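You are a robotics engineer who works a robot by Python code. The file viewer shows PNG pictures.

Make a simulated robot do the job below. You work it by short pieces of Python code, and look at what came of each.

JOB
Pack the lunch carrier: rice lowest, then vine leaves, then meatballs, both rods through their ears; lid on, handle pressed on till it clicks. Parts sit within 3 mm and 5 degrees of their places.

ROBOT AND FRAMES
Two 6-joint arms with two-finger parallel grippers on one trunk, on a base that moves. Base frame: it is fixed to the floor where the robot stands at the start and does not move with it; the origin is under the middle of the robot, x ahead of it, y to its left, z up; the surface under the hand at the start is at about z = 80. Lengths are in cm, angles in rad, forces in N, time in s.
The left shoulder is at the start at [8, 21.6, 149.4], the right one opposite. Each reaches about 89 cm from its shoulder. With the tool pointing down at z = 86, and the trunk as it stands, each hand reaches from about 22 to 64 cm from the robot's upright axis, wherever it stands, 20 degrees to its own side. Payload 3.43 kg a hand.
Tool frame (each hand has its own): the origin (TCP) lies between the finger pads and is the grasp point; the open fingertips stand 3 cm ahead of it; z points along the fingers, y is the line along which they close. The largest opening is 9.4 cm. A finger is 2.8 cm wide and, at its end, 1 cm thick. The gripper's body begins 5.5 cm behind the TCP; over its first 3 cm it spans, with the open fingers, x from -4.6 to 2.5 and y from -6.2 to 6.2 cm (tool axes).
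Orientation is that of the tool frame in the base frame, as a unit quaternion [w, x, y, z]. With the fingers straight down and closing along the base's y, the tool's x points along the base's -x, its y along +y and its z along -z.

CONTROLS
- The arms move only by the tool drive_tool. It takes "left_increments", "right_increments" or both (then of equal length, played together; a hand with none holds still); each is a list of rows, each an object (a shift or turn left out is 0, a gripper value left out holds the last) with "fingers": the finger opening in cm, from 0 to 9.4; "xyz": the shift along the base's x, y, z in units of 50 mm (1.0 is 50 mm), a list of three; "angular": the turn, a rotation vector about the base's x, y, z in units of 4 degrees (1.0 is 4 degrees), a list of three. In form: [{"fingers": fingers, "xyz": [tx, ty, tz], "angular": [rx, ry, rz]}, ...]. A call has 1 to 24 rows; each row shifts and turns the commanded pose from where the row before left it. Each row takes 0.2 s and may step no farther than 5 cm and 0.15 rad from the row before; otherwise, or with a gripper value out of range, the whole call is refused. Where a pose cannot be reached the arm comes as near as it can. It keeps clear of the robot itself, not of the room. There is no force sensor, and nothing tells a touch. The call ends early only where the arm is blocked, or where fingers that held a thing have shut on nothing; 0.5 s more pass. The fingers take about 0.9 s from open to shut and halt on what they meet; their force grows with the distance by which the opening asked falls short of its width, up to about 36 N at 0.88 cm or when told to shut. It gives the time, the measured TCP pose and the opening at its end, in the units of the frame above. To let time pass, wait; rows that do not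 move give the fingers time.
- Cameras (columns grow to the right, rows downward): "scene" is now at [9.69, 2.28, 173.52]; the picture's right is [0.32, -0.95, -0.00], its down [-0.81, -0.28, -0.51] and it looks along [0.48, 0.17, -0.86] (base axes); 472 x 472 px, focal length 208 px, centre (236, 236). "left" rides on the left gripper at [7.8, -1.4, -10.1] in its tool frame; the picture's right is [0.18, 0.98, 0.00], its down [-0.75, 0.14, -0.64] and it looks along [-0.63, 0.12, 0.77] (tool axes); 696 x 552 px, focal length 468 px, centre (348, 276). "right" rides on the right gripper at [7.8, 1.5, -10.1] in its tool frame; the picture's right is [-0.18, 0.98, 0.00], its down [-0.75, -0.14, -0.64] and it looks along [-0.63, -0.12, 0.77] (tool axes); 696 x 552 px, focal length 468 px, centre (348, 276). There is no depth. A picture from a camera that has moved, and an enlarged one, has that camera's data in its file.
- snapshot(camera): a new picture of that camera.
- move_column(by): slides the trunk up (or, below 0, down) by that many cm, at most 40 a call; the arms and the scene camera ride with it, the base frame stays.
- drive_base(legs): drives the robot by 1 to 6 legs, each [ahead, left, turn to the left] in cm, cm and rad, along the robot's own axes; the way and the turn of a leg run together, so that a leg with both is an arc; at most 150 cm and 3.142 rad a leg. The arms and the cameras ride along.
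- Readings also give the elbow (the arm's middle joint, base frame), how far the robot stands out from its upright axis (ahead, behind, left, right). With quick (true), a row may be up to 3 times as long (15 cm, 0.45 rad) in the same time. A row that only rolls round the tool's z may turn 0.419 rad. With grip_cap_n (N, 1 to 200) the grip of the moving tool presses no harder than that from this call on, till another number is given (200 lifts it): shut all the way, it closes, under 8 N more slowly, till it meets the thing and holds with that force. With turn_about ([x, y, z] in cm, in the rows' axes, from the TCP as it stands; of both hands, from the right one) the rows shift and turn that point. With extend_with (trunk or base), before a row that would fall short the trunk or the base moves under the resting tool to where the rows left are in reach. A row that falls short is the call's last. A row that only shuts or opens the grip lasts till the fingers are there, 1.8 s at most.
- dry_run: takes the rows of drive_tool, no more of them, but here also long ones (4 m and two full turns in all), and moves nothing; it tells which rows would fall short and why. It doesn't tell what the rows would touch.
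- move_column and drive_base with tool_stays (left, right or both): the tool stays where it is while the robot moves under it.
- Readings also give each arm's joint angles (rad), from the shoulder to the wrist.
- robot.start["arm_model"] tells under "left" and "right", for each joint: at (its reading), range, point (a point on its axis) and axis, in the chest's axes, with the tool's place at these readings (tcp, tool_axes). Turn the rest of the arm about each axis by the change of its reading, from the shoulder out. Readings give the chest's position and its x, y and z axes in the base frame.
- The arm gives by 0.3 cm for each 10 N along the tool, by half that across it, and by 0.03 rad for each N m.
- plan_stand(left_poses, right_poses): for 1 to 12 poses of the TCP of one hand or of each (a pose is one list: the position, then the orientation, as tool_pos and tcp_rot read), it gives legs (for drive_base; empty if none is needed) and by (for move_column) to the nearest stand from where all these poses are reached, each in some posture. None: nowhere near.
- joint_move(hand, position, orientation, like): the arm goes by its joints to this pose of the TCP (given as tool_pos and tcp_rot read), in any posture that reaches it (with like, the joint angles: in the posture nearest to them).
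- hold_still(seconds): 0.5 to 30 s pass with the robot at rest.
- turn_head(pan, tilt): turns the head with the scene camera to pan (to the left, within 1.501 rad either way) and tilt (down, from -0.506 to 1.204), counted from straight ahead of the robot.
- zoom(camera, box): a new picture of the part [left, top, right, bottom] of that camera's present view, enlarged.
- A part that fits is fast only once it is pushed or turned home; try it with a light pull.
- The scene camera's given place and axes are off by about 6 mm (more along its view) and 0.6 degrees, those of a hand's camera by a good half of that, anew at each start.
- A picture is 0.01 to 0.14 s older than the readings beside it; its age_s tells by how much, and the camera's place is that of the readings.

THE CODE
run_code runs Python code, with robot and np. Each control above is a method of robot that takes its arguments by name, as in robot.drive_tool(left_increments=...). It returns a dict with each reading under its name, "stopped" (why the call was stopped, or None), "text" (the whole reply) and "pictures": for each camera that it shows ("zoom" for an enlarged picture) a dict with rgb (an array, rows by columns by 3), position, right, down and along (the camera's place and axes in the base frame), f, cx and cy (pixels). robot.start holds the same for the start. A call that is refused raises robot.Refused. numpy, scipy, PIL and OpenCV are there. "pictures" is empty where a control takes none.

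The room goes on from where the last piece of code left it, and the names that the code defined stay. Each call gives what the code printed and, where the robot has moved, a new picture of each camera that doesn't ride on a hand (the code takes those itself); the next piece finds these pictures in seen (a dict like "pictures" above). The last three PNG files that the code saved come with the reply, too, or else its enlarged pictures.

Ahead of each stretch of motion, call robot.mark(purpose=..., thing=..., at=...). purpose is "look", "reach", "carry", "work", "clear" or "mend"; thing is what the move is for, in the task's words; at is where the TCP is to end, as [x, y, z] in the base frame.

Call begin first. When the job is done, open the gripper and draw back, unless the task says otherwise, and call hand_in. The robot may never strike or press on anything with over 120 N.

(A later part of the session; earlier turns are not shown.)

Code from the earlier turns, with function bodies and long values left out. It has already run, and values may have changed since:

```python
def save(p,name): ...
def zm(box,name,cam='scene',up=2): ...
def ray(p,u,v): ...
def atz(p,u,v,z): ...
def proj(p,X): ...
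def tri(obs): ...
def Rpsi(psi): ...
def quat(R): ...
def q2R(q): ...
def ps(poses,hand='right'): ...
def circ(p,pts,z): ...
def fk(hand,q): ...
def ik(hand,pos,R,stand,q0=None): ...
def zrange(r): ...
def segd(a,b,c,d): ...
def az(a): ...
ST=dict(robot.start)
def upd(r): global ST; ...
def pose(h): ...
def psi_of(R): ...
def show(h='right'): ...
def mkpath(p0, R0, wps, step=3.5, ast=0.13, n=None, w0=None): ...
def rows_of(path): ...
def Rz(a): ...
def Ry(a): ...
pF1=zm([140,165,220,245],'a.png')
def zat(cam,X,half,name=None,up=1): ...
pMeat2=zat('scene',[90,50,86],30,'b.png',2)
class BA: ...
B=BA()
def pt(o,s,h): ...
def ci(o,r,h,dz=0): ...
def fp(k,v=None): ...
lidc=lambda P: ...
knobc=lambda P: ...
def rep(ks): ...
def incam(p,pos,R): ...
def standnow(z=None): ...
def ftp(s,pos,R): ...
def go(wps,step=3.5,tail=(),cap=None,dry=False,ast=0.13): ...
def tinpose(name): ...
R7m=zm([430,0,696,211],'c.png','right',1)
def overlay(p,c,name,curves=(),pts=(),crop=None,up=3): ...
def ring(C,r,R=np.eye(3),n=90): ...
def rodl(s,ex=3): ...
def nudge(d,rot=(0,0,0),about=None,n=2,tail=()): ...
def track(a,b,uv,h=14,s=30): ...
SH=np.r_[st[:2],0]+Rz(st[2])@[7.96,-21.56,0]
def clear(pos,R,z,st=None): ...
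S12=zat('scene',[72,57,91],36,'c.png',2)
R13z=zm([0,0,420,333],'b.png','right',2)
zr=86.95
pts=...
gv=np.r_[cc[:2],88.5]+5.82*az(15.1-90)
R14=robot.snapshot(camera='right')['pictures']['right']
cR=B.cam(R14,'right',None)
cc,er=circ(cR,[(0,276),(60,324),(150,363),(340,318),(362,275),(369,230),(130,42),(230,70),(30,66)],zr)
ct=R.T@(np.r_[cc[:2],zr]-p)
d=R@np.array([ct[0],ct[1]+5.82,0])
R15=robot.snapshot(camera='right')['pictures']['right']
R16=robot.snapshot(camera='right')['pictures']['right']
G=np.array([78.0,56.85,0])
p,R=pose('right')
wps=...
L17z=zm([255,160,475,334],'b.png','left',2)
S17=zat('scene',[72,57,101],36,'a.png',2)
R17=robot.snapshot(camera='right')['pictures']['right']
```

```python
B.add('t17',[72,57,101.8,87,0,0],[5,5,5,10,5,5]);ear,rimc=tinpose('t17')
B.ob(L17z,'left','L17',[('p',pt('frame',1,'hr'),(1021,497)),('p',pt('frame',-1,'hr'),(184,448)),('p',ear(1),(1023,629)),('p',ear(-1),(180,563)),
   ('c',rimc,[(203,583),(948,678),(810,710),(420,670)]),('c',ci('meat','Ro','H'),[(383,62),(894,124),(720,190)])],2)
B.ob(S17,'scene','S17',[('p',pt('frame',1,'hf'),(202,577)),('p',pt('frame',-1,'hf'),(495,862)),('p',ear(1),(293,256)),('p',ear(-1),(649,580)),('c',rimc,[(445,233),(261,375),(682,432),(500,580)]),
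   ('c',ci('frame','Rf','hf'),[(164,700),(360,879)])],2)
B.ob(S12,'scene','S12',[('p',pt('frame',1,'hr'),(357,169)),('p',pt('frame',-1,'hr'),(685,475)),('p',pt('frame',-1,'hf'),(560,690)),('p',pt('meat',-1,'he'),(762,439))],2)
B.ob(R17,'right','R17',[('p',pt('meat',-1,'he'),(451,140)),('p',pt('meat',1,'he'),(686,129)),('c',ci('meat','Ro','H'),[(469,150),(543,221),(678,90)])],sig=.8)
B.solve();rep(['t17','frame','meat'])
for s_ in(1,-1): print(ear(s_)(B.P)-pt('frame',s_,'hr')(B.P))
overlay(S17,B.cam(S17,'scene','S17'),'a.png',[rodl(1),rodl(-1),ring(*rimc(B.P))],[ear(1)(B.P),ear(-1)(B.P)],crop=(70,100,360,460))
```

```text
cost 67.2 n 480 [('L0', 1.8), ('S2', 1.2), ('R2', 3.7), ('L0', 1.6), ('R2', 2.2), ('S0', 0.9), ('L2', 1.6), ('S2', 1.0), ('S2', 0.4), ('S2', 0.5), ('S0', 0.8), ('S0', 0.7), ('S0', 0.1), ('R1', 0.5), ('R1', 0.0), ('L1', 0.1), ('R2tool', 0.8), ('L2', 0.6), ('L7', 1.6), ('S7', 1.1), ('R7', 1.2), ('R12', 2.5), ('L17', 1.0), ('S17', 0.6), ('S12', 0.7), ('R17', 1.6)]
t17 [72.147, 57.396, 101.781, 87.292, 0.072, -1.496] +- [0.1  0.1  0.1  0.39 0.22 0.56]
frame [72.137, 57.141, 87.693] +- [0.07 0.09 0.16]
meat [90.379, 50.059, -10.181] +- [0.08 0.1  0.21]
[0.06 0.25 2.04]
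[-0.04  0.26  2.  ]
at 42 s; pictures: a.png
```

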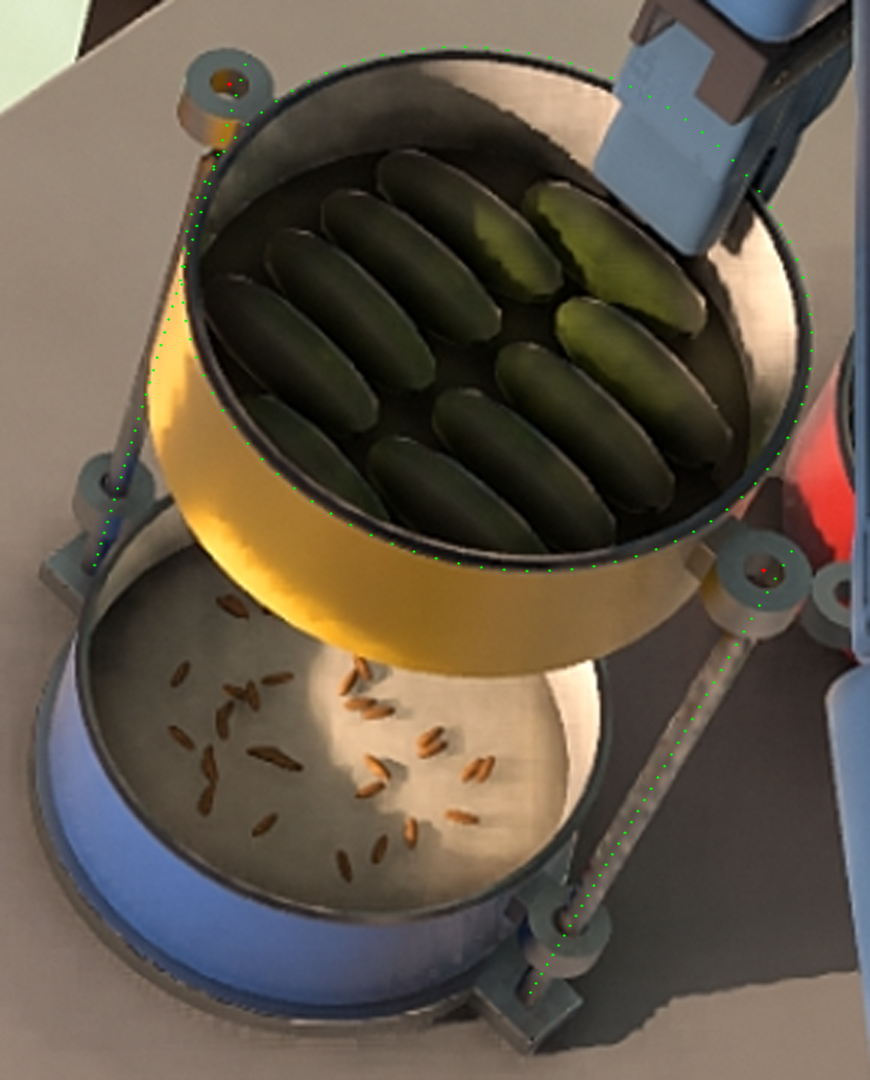

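```python
nudge([.06,-.22,-.6],[0,0,.3],about=B.P['t17'][:3])
L18z=zm([255,160,475,334],'b.png','left',1);pose18=pose('right')
S18=zat('scene',[72,57,101],36,'a.png',2)
def follow(Sa,La,Sb,Lb,vs,vl,items):
    out=[]
    cS=B.cam(Sa,'scene',vs);cL=B.cam(La,'left',vl)
    dS=track(Sa,Sb,(248,438))[:2]
    for s_,a,b in items:
        a=np.array(a)/2;b=np.array(b)/2;ta=track(Sa,Sb,a,h=12);tb=track(La,Lb,b-[0,8],h=22)
        X,e=tri([(cS,*(a+ta[:2]-dS)),(cL,*(b+tb[:2]))]);out.append(X-pt('frame',s_,'hr')(B.P));print(out[-1],e,ta,tb,dS)
    return np.array(out)
o=follow(S17,L17z,S18,L18z,'S17','L17',((1,(293,256),(1023,629)),(-1,(649,580),(180,563))))
```

```text
right [ 78.24  56.79 103.46] psi -91.62 z axis [-0.16  0.  ] w 0.33 q [-0.243, 0.67, 0.0, 1.182, 0.003, -1.854, 2.374] chest [19.69, 31.78, 145.01] base [19.57, 31.48, 0.521]
[-0.02  0.01  1.49] [array([-0.2, -0.6]), array([-0.9, -0.8])] [0.59 9.33 0.94] [ -5.55 -17.9    0.99] [-0.03  0.05]
[0.04 0.02 1.47] [array([-0. , -0.4]), array([-0.5, -0.4])] [1.48 7.15 0.92] [ -2.59 -14.39   0.91] [-0.03  0.05]
at 43 s; pictures: scene, b.png, a.png
```

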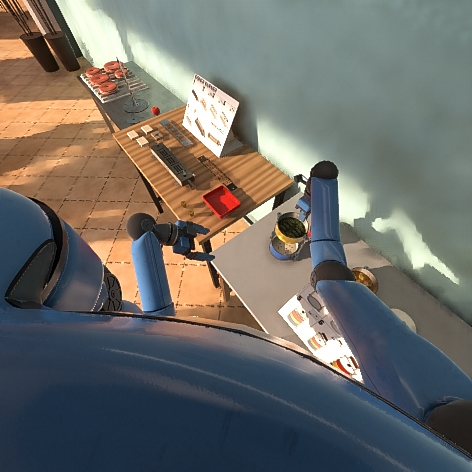

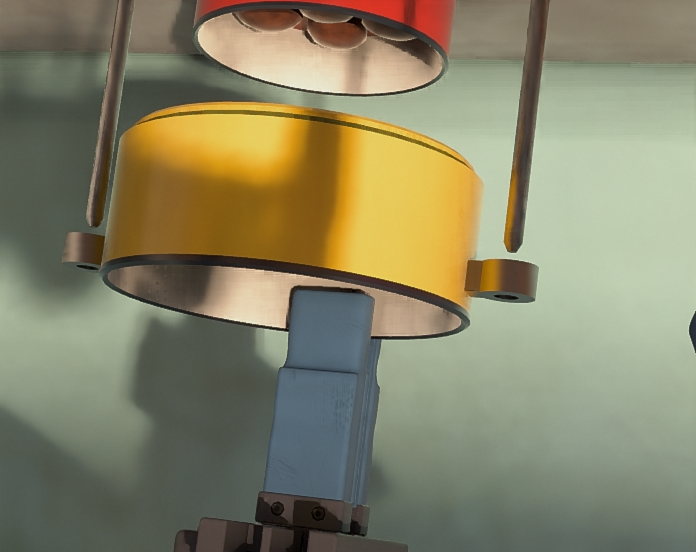

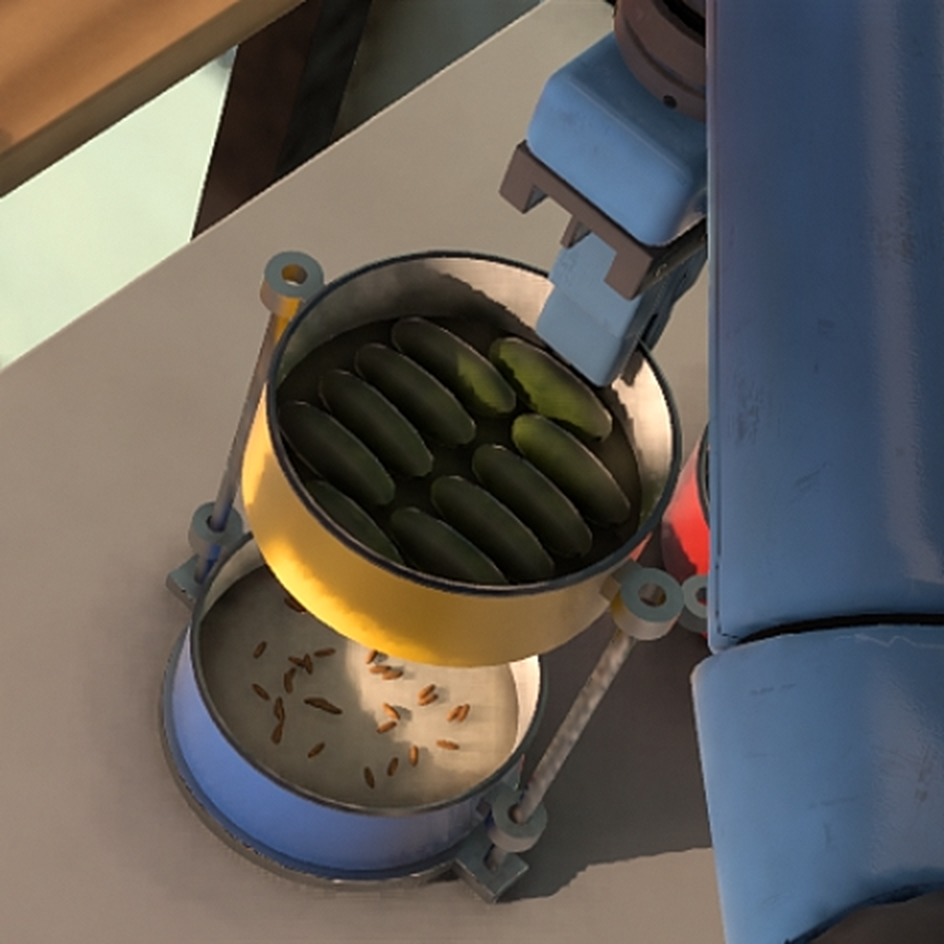

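```python
z0=pose('right')[0][2]
nudge([0,0,-1.8],n=4)
assert pose('right')[0][2]<z0-1.55
Lq=zm([255,160,475,334],'c.png','left',1)
t1=track(L18z,Lq,(505,288),h=16,s=70);print(t1)
p,R=pose('right')
r=go([(p+[0,0,-8.3],None)],step=1.3)
L19z=zm([265,50,485,224],'b.png','left',2)
S19=zat('scene',[72,57,92],36,'a.png',2)
```

```text
right [ 78.09  56.8  101.72] psi -91.62 z axis [-0.16  0.  ] w 0.33 q [-0.244, 0.66, 0.0, 1.145, 0.003, -1.806, 2.374] chest [19.68, 31.78, 145.01] base [19.57, 31.48, 0.521]
[  2.45 -57.94   0.78]
right [78.22 56.91 93.54] psi -91.62 z axis [-0.16  0.16] w 0.33 q [-0.243, 0.668, 0.0, 0.871, 0.003, -1.539, 2.372] chest [19.68, 31.8, 145.01] base [19.57, 31.48, 0.521]
at 47 s; pictures: scene, c.png, b.png, a.png
```

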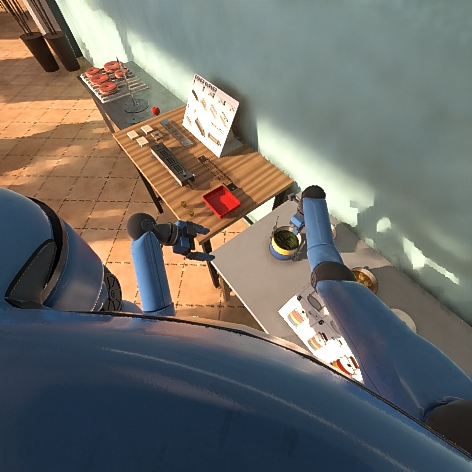

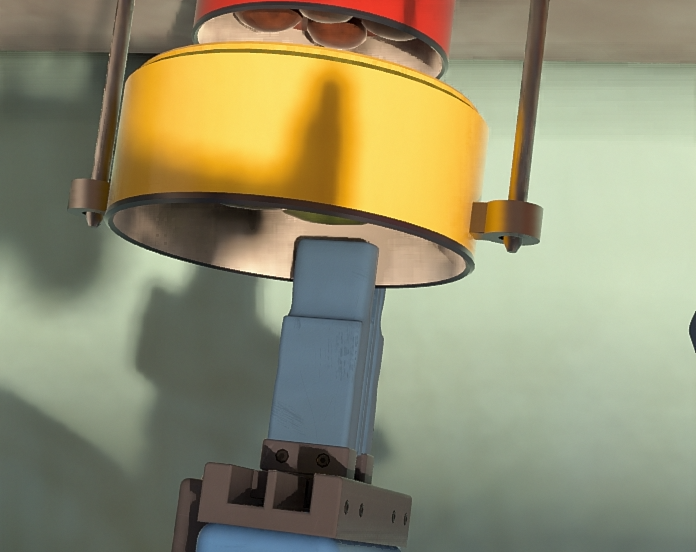

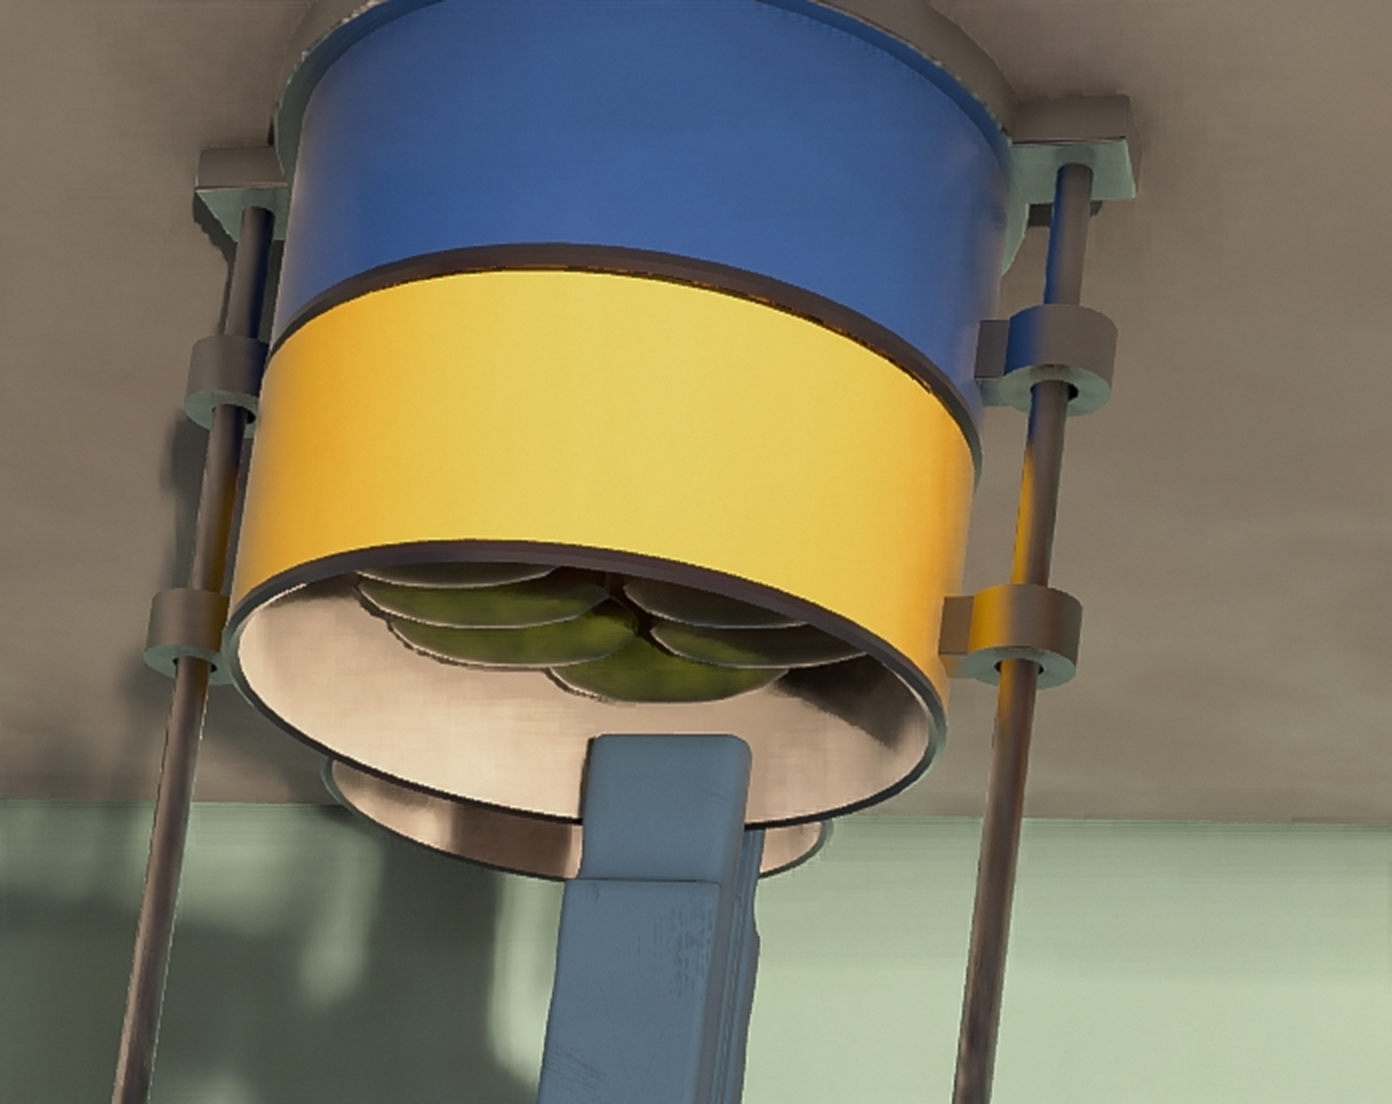

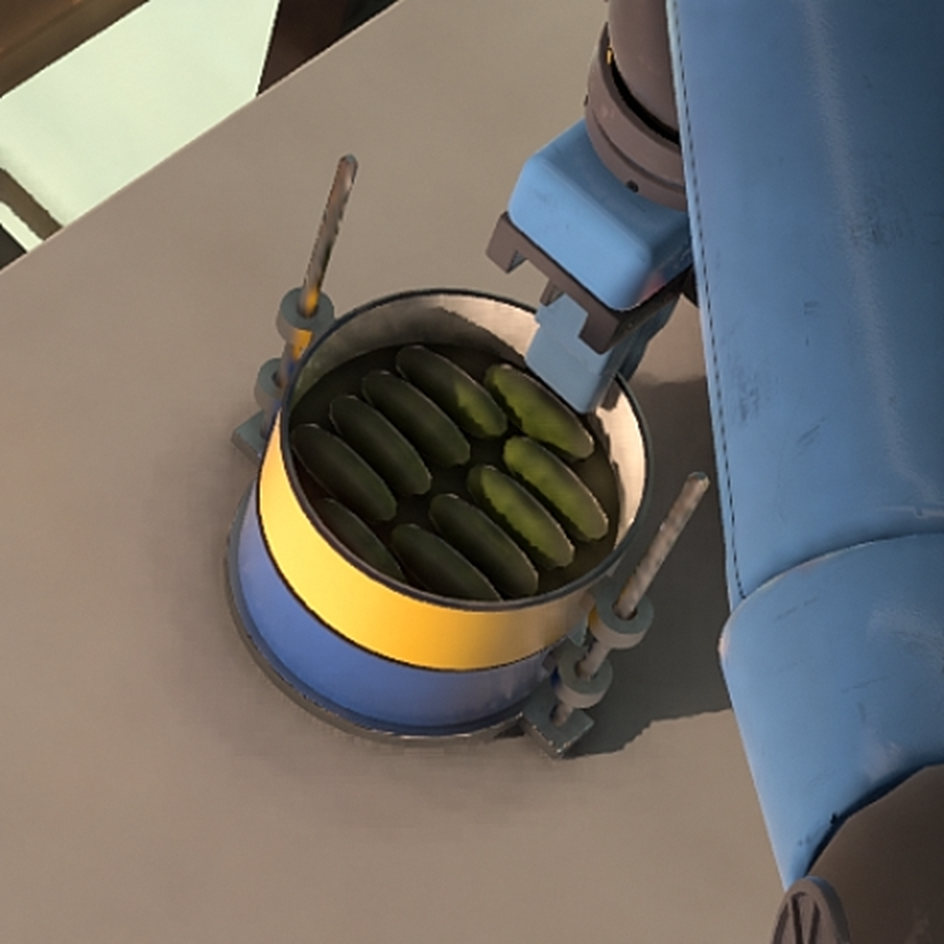

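```python
nudge([0,0,-.32],n=2)
robot.mark(purpose='clear',thing='vine leaves tin',at=[79,56,97])
r=upd(robot.drive_tool(right_increments=[{'fingers':2.2}]));show()
L20z=zm([265,50,485,224],'b.png','left',2)
for uv in ((525,330),(85,325),(300,315),(550,70),(110,90)): print(uv,track(L19z,L20z,uv))
mc=B.P['meat'];gm=np.r_[mc[:2],88.5]+5.82*az(mc[2]-90);print(gm)
for zc,tz in ((145,97),(145,93),(145,91),(142.8,88.5),(143,88.5),(142.5,88.5)): print(zc,tz,clear([*gm[:2],tz],Rpsi(mc[2]),zc))
print(clear([83,53,97],Rpsi(-60),145),clear([87,48,95],Rpsi(-60),145))
print('ball',tri([(B.cam(R7m,'right','R7'),386,410),(B.cam(pMeat2,'scene','S2'),574/2,513/2)]),tri([(B.cam(R7m,'right','R7'),347,297),(B.cam(pMeat2,'scene','S2'),461/2,461/2),(B.cam(pF1,'scene','S0'),748/2,143/2)]))
c=B.cam(L17z,'left','L17');o,d=ray(c,672/2,96/2);print('ball top',o+d*(90.38-o[0])/d[0])
```

```text
right [78.09 56.86 93.34] psi -91.78 z axis [-0.49  0.01] w 0.33 q [-0.243, 0.672, 0.0, 0.857, 0.003, -1.534, 2.372] chest [19.66, 31.78, 145.02] base [19.57, 31.49, 0.521]
right [78.   56.82 93.07] psi -91.78 z axis [-0.33 -0.16] w 2.24 q [-0.244, 0.67, 0.0, 0.852, 0.003, -1.529, 2.374] chest [19.64, 31.76, 145.01] base [19.57, 31.48, 0.521]
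(525, 330) [ 1.07 -5.    0.98]
(85, 325) [ 1.27 -3.46  0.93]
(300, 315) [ 0.7  -4.03  0.97]
(550, 70) [ 0.79 -0.16  0.93]
(110, 90) [1.18 0.07 0.86]
[89.35 44.33 88.5 ]
145 97 err 0.00 q4 0.87 q6 -1.60 q7 0.66 forearm 8.1 elbow 12.2
145 93 err 0.00 q4 0.68 q6 -1.44 q7 0.66 forearm 8.5 elbow 12.9
145 91 err 0.00 q4 0.53 q6 -1.34 q7 0.66 forearm 9.3 elbow 14.0
142.8 88.5 err 0.00 q4 0.50 q6 -1.32 q7 0.66 forearm 7.4 elbow 12.1
143 88.5 err 0.00 q4 0.48 q6 -1.30 q7 0.66 forearm 7.8 elbow 12.5
142.5 88.5 err 0.00 q4 0.53 q6 -1.34 q7 0.66 forearm 6.9 elbow 11.5
err 0.00 q4 0.92 q6 -1.62 q7 1.71 forearm 7.7 elbow 12.8 err 0.00 q4 0.81 q6 -1.53 q7 1.60 forearm 7.9 elbow 12.5
ball (array([91.63, 46.61, 84.4 ]), [array([-0.3, -0.3]), array([ 0.1, -0.1])]) (array([90.41, 50.06, 84.5 ]), [array([-0.6,  0.1]), array([-0.2, -0.5]), array([0.2, 0. ])])
ball top [90.38 50.87 86.73]
at 48 s; pictures: scene, b.png
```

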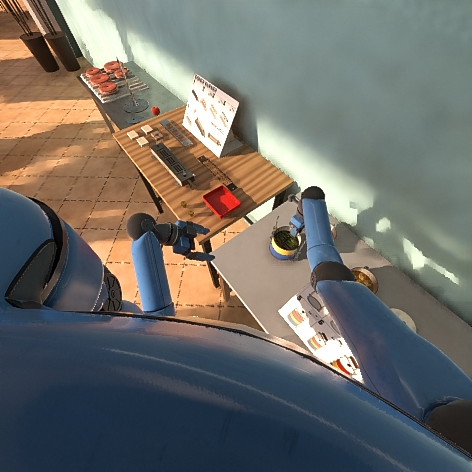

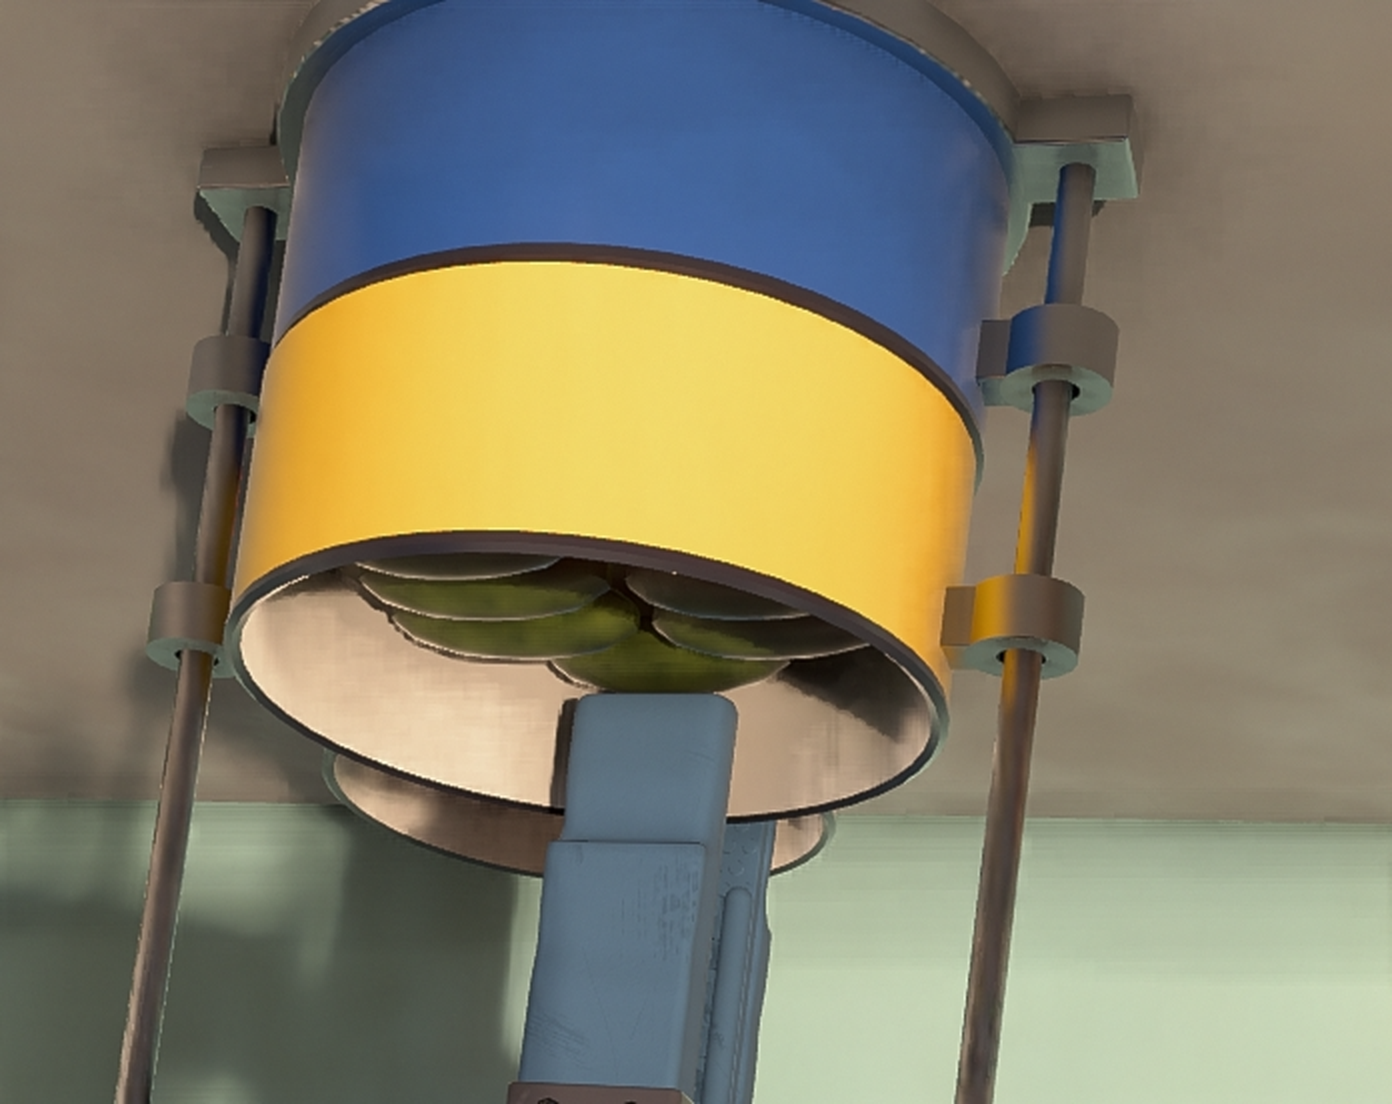

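```python
robot.mark(purpose='reach',thing='meatballs tin',at=gm.tolist())
p,R=pose('right')
wps=[(p+[0.2,0,3.2],R),([83.5,52,96.5],Rpsi(-56)),([*gm[:2],93.5],Rpsi(mc[2])),([*gm[:2],91.3],None)]
go(wps,step=2.6,dry=True)
r=go(wps,step=2.6)
R21=robot.snapshot(camera='right')['pictures']['right'];save(R21,'a.png');pose21=pose('right')
L21=robot.snapshot(camera='left')['pictures']['left'];save(L21,'b.png')
overlay(R21,B.cam(R21,'right',None),'c.png',[ring(*ci('meat','Ro','H')(B.P))],[pt('meat',1,'he')(B.P),pt('meat',-1,'he')(B.P)],crop=(246,0,696,380),up=2)
```

```text
15 every row is in reach
right [89.4  44.31 91.28] psi -10.44 z axis [-0.11  0.01] w 2.24 q [0.045, 0.803, 0.0, 0.546, 0.0, -1.353, 0.665] chest [19.67, 31.76, 145.01] base [19.57, 31.48, 0.521]
at 52 s; pictures: scene, a.png, b.png, c.png
```

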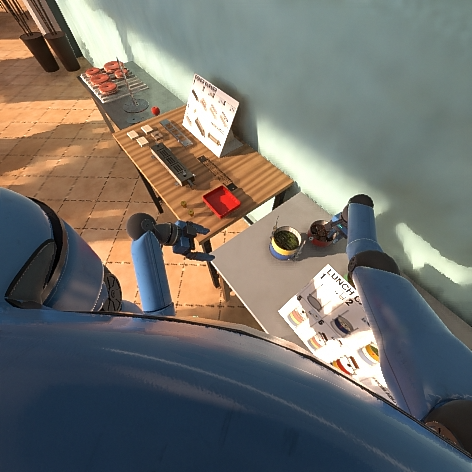

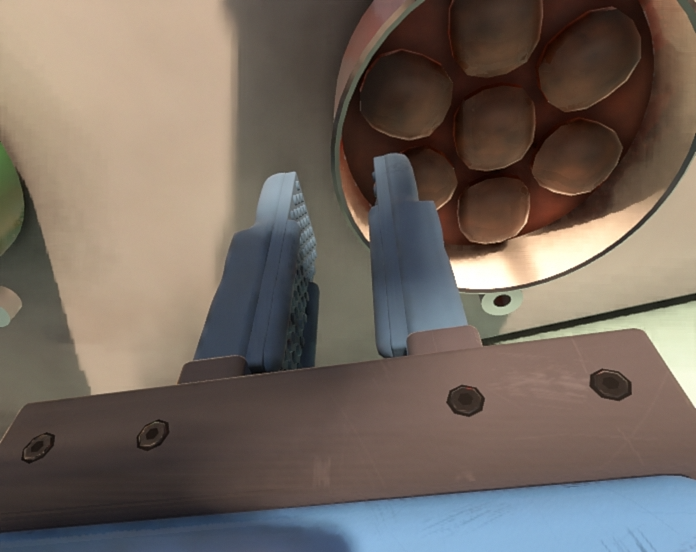

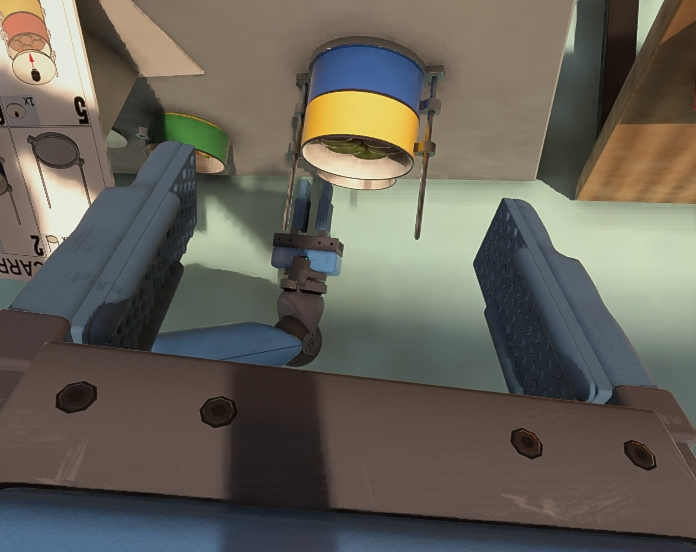

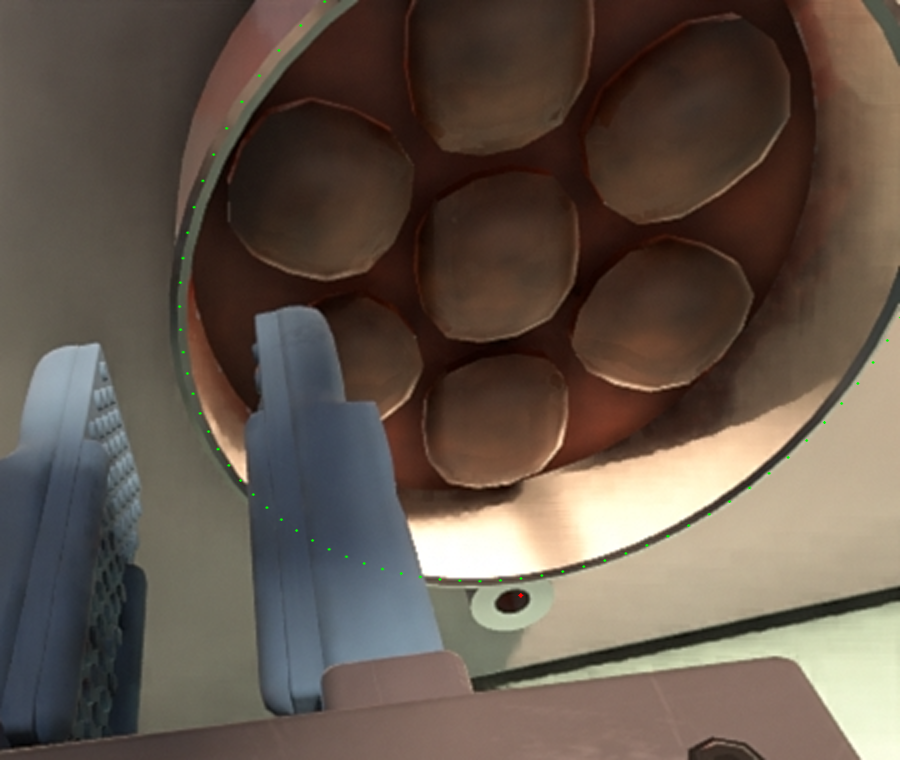

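```python
cR=B.cam(R21,'right',None)
cc,er=circ(cR,[(331,155),(337,195),(365,243),(490,293),(560,278),(620,244),(670,194),(695,152)],zr);print(cc,er)
p,R=pose('right');ct=R.T@(np.r_[cc[:2],zr]-p);print('in tool',ct)
d=R@np.array([ct[0],ct[1]-5.82,0]);print(d)
upd(robot.move_column(by=-2.2));show()
R22=robot.snapshot(camera='right')['pictures']['right']
X=atz(cR,495,128,84.6);uv=proj(B.cam(R22,'right',None),X);t=track(R21,R22,(495,128),h=50,s=60);print(uv-[495,128],t)
assert np.linalg.norm(uv-[495,128]-t[:2])<10
d[2]=88.5-pose('right')[0][2]
r=upd(robot.drive_tool(right_increments=[{'xyz':(d/5).tolist(),'fingers':1.8},{'fingers':0}]));show()
R23=robot.snapshot(camera='right')['pictures']['right'];save(R23,'a.png');pose23=pose('right')
```

```text
[90.45 49.88  6.01] 0.07254014684151411
in tool [-0.03  5.67  4.33]
[ 0.   -0.15 -0.  ]
right [89.25 44.46 89.13] psi -10.55 z axis [-0.11  0.01] w 2.24 q [0.045, 0.799, 0.0, 0.555, 0.0, -1.356, 0.665] chest [19.5, 31.83, 142.64] base [19.57, 31.48, 0.521]
[15.81 22.82] [16.87 26.84  0.88]
right [89.33 44.18 88.58] psi -9.98 z axis [-0.11  0.01] w 0.36 q [0.049, 0.82, 0.0, 0.496, 0.002, -1.318, 0.651] chest [19.39, 31.8, 142.74] base [19.56, 31.48, 0.521]
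at 54 s; pictures: scene, a.png
```

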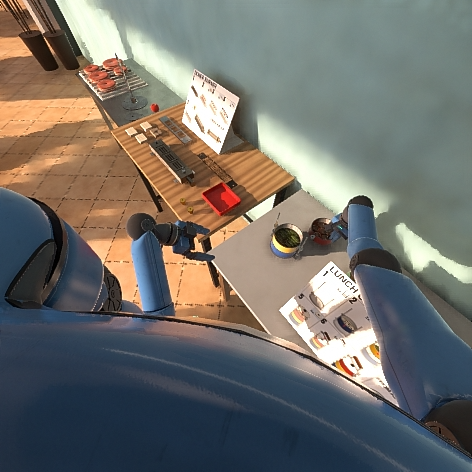

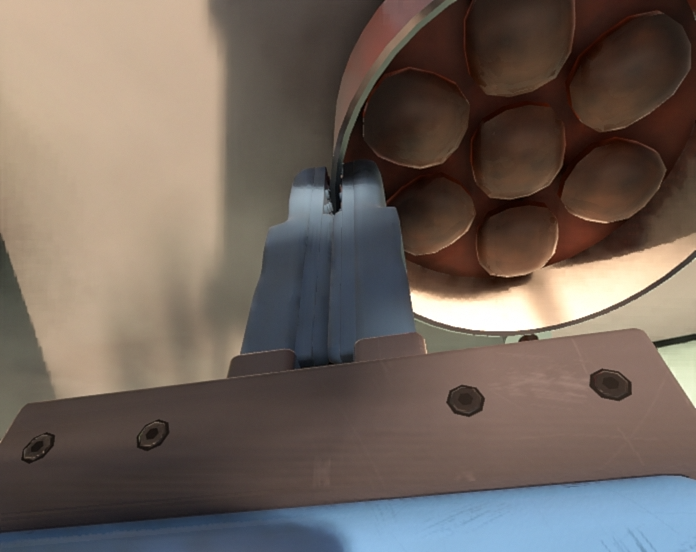

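```python
robot.mark(purpose='carry',thing='meatballs tin',at=[78.1,56.85,97.6])
upd(robot.move_column(by=7.9));show()
R24=robot.snapshot(camera='right')['pictures']['right'];t=track(R23,R24,(518,152),h=50,s=40);print(t);assert np.linalg.norm(t[:2])<6
G=np.array([78.1,56.8,0])
wps=[([87.5,46.5,104.5],Rpsi(12)),([83.5,52.5,107.6],Rpsi(55)),(G+[0.3,0,107.2],Rpsi(87.8)),(G+[0,0,104.3],None)]
path=go(wps,step=2.8,dry=True)
mn=99
for p_,R_,_ in path:
    for s_ in (1,-1):
        tip=pt('frame',s_,'hr')(B.P);cen=p_+R_@[0,5.82,0]
        if p_[2]-6.5<tip[2]+.3: mn=min(mn,np.linalg.norm((cen-tip)[:2]))
print('least centre-rod distance while low',mn);assert mn>6.8
r=go(wps,step=2.8)
L25z=zm([255,100,475,274],'b.png','left',2);pose25=pose('right')
S25=zat('scene',[72,57,99],36,'a.png',2)
R25=robot.snapshot(camera='right')['pictures']['right'];save(R25,'c.png')
```

```text
right [89.43 44.07 96.3 ] psi -9.98 z axis [-0.35 -0.08] w 0.36 q [0.051, 0.817, 0.0, 0.497, 0.002, -1.319, 0.651] chest [19.58, 31.73, 150.65] base [19.57, 31.48, 0.521]
[-0.81 -0.57  0.93]
16 every row is in reach
least centre-rod distance while low 7.081430581446574
right [ 78.12  57.03 104.47] psi 87.49 z axis [-0.4   0.25] w 0.36 q [-0.244, 0.658, 0.0, 1.052, 0.009, -1.712, -0.754] chest [19.59, 31.75, 150.65] base [19.57, 31.48, 0.521]
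at 59 s; pictures: scene, b.png, a.png, c.png
```

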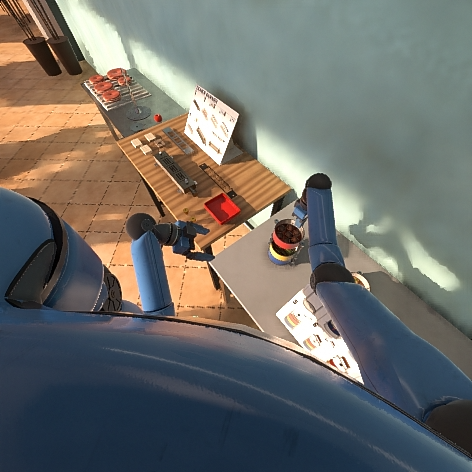

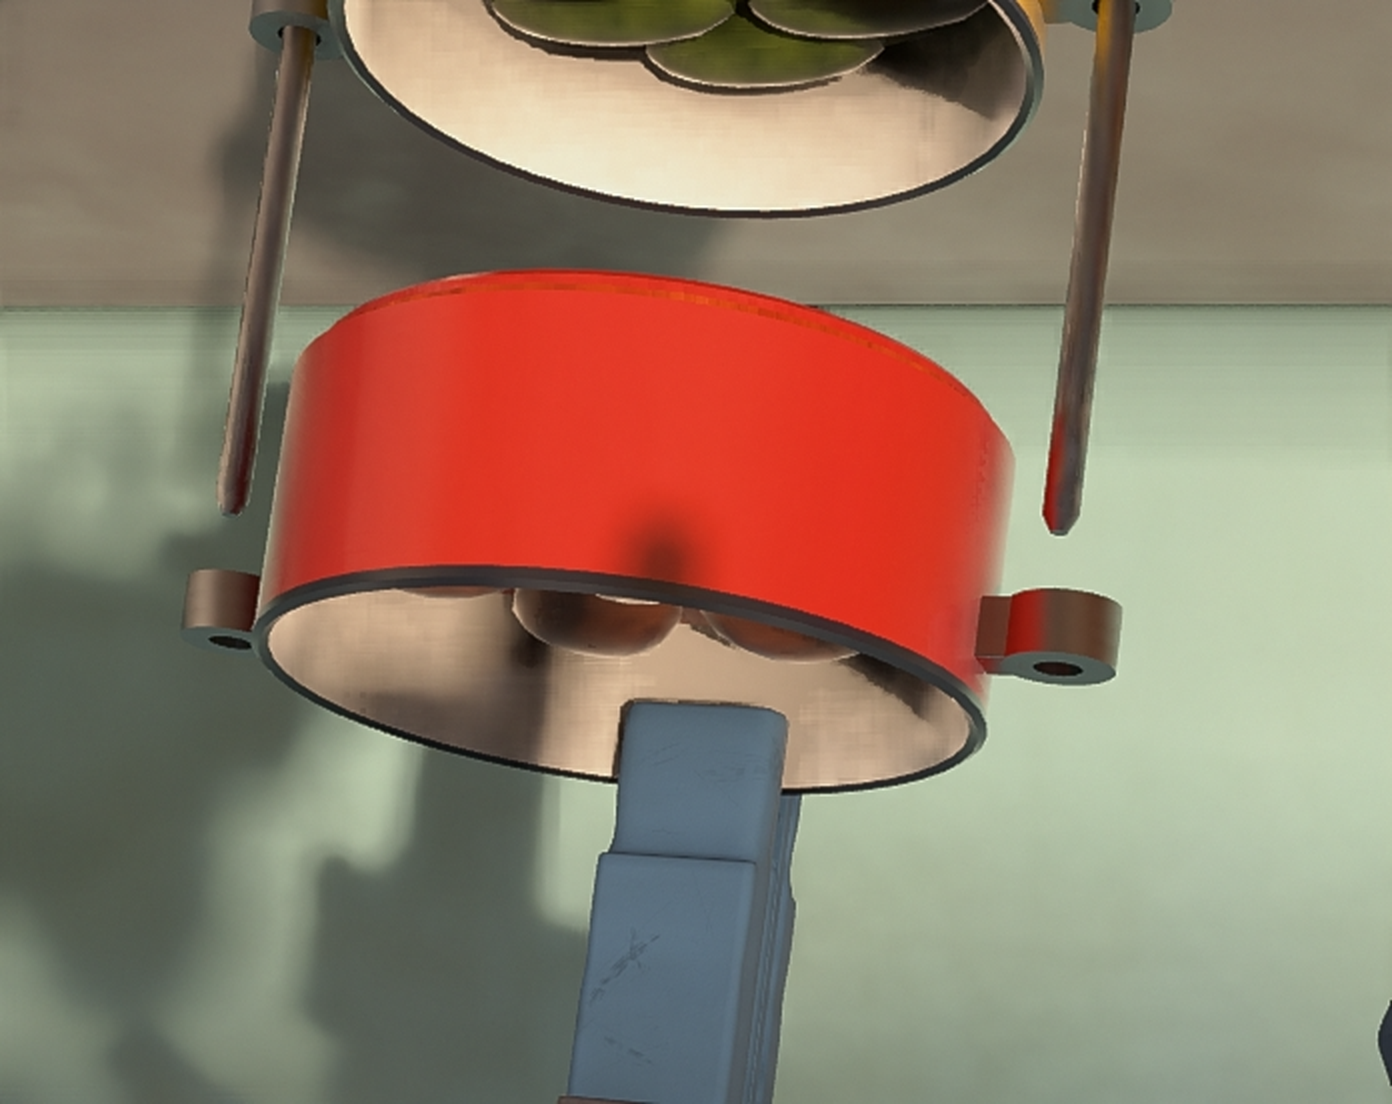

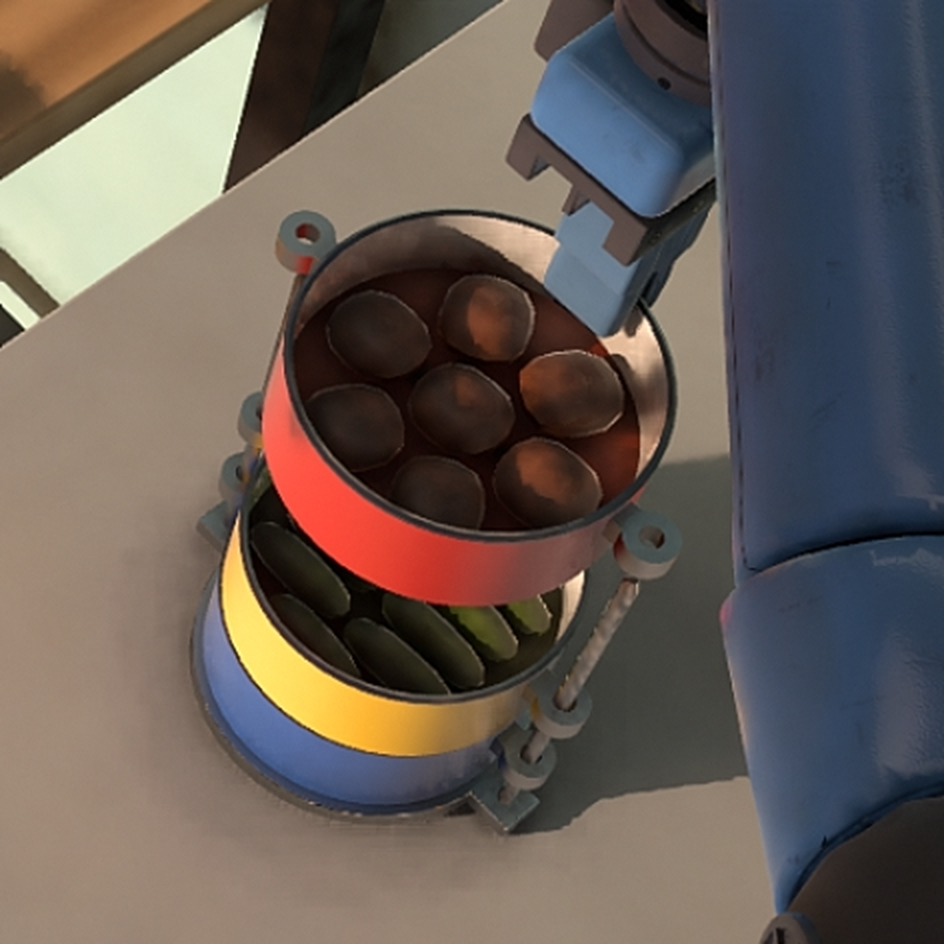

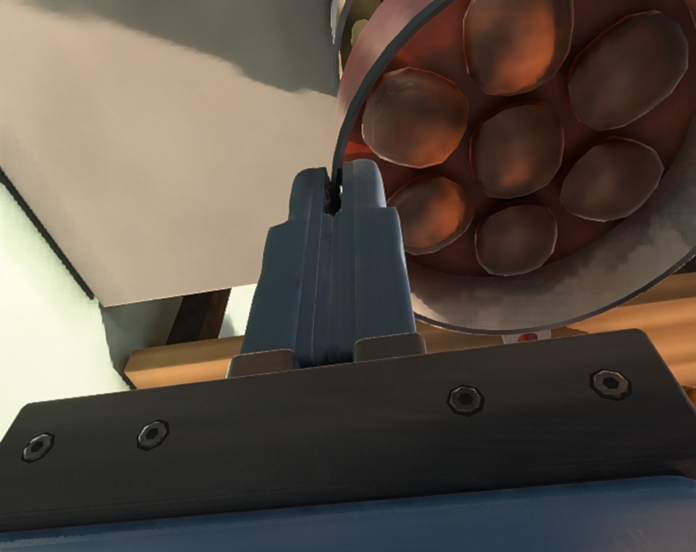

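```python
tt=track(S12,S25,(279,355),h=10,s=70);print(tt,track(S12,S25,(130,210),h=8,s=70),track(S12,S25,(136,44),h=16,s=70))
sh=tt[:2]*2
B.add('t25',[72,57,102,87,0,0],[5,5,5,10,5,5]);ear,rimc=tinpose('t25')
B.ob(L25z,'left','L25',[('p',pt('frame',1,'hr'),(1060,532)),('p',pt('frame',-1,'hr'),(232,514)),('p',ear(1),(1058,668)),('p',ear(-1),(230,639)),
   ('c',rimc,[(251,640),(987,730),(820,795),(450,751)])],2)
B.ob(S25,'scene','S25',[('p',pt('frame',1,'hr'),np.array((357,169))+sh),('p',pt('frame',-1,'hr'),np.array((685,475))+sh),('p',pt('frame',-1,'hf'),np.array((560,690))+sh),('p',ear(1),(308,232)),('p',ear(-1),(653,538)),('c',rimc,[(455,208),(283,345),(678,400),(505,544)])],2)
B.solve();rep(['t25','frame'])
for s_ in(1,-1): print(ear(s_)(B.P)-pt('frame',s_,'hr')(B.P))
overlay(S25,B.cam(S25,'scene','S25'),'a.png',[rodl(1),rodl(-1),ring(*rimc(B.P))],[ear(1)(B.P),ear(-1)(B.P)],crop=(80,90,360,430))
```

```text
[-26.19  52.66   0.88] [-26.03  52.5    0.88] [-26.03  52.05   1.  ]
cost 69.4 n 524 [('L0', 1.8), ('S2', 1.2), ('R2', 3.7), ('L0', 1.6), ('R2', 2.2), ('S0', 0.9), ('L2', 1.6), ('S2', 1.0), ('S2', 0.4), ('S2', 0.6), ('S0', 0.8), ('S0', 0.8), ('S0', 0.1), ('R1', 0.5), ('R1', 0.0), ('L1', 0.2), ('R2tool', 0.8), ('L2', 0.6), ('L7', 1.6), ('S7', 1.1), ('R7', 1.2), ('R12', 2.5), ('L17', 1.0), ('S17', 0.6), ('S12', 0.6), ('R17', 1.6), ('L25', 0.5), ('S25', 0.6)]
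t25 [72.16, 57.379, 101.978, 89.096, 0.243, -1.22] +- [0.09 0.09 0.1  0.4  0.25 0.58]
frame [72.135, 57.149, 87.729] +- [0.07 0.09 0.15]
[-0.15  0.23  2.25]
[0.2  0.22 2.18]
at 59 s; pictures: a.png
```

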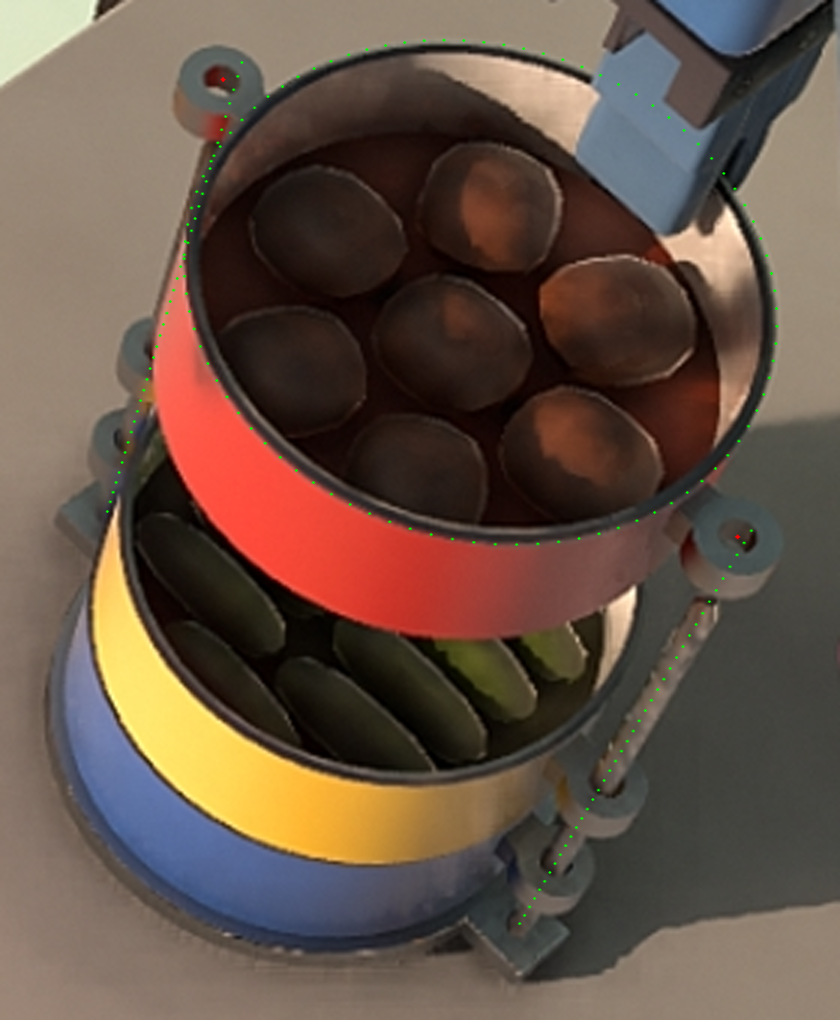

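```python
nudge([.02,-.22,-.72],[0,0,-1.45],about=B.P['t25'][:3])
L26z=zm([255,100,475,274],'b.png','left',1);pose26=pose('right')
S26=zat('scene',[72,57,99],36,'a.png',2)
def follow(Sa,La,Sb,Lb,vs,vl,items,refS,refL):
    out=[]
    cS=B.cam(Sa,'scene',vs);cL=B.cam(La,'left',vl)
    dS=track(Sa,Sb,refS,h=10)[:2];dL=track(La,Lb,refL,h=12)[:2]
    for s_,a,b in items:
        a=np.array(a)/2;b=np.array(b)/2;ta=track(Sa,Sb,a,h=12);tb=track(La,Lb,b-[0,8],h=22,s=45)
        X,e=tri([(cS,*(a+ta[:2]-dS)),(cL,*(b+tb[:2]-dL))]);out.append(X-pt('frame',s_,'hr')(B.P));print(out[-1],e,ta,tb,dS,dL)
    return np.array(out)
items=((1,(308,232),(1058,668)),(-1,(653,538),(230,639)))
o=follow(S25,L25z,S26,L26z,'S25','L25',items,(254,407),(140,18))
```

```text
right [ 78.11  56.62 103.87] psi 86.19 z axis [-0.4   0.09] w 0.36 q [-0.241, 0.648, 0.0, 1.051, 0.005, -1.7, -0.735] chest [19.59, 31.73, 150.65] base [19.57, 31.48, 0.521]
[-0.02 -0.14  1.57] [array([0.2, 0.4]), array([0.8, 0.5])] [4.   8.42 0.96] [ -8.89 -20.77   0.99] [ 0.01 -0.2 ] [ 0.64 -0.18]
[ 0.09 -0.16  1.49] [array([ 0.1, -0.2]), array([-0.2, -0.2])] [-0.19 10.69  0.96] [ -7.28 -20.47   0.93] [ 0.01 -0.2 ] [ 0.64 -0.18]
at 61 s; pictures: scene, b.png, a.png
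```

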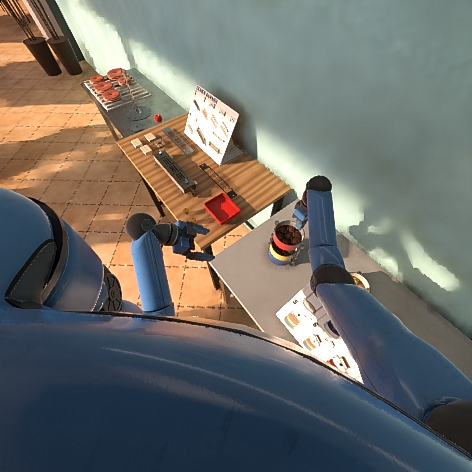

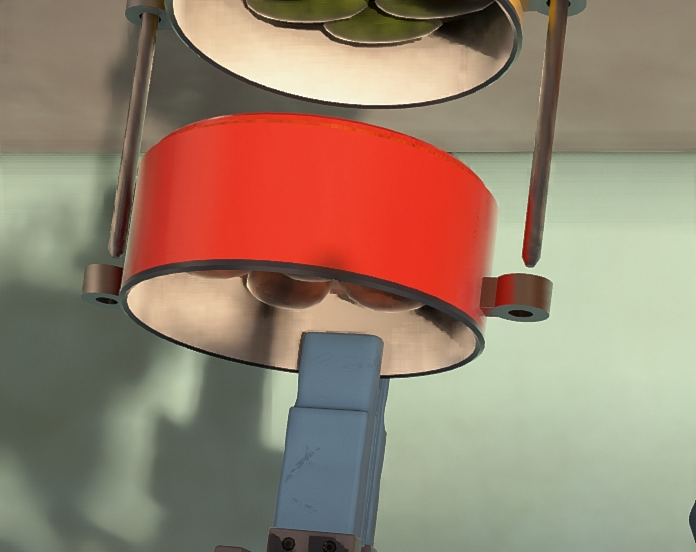

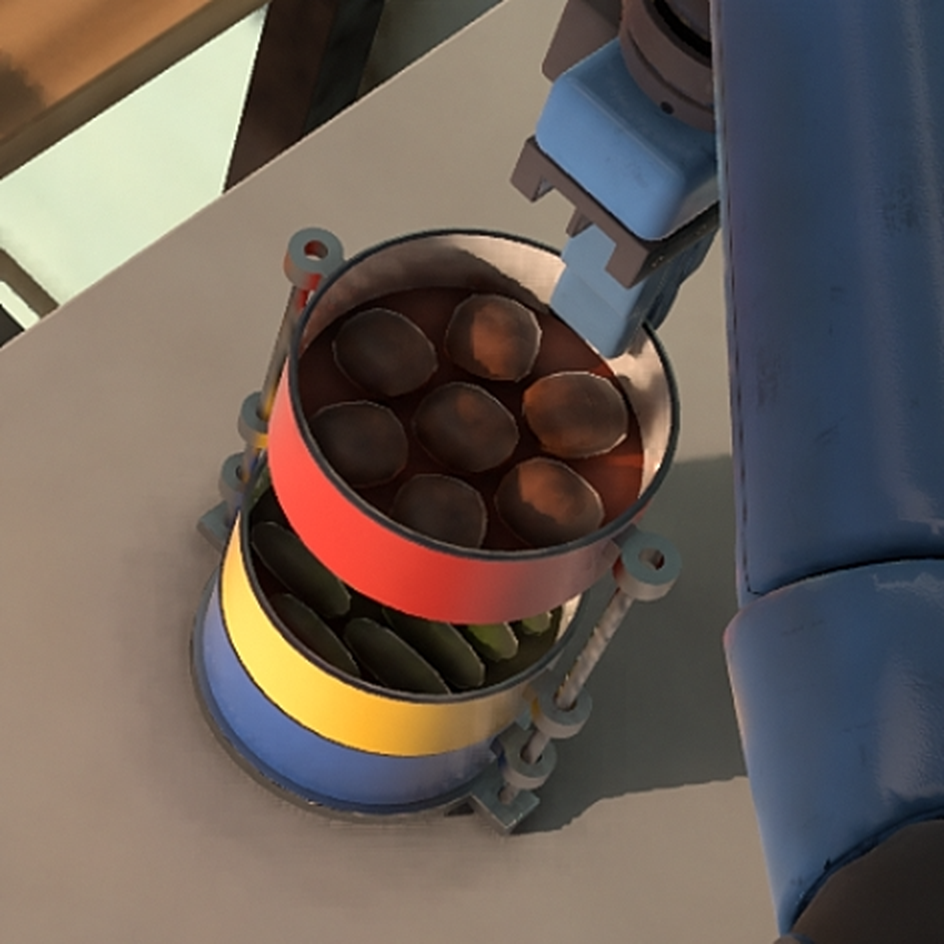

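```python
z0=pose('right')[0][2]
rows=[{'xyz':[-.02/5,.13/5,-.15/5]},{'xyz':[0,0,-.25/5]}]+[{'xyz':[0,0,-.45/5]}]*4
r=upd(robot.drive_tool(right_increments=rows));show()
L27z=zm([255,100,475,274],'b.png','left',1)
S27=zat('scene',[72,57,99],36,'a.png',2)
```

```text
right [ 78.1   56.78 101.51] psi 86.19 z axis [-0.4   0.09] w 0.36 q [-0.243, 0.653, 0.0, 0.97, 0.003, -1.625, -0.733] chest [19.6, 31.75, 150.65] base [19.57, 31.48, 0.521]
at 62 s; pictures: scene, b.png, a.png
```

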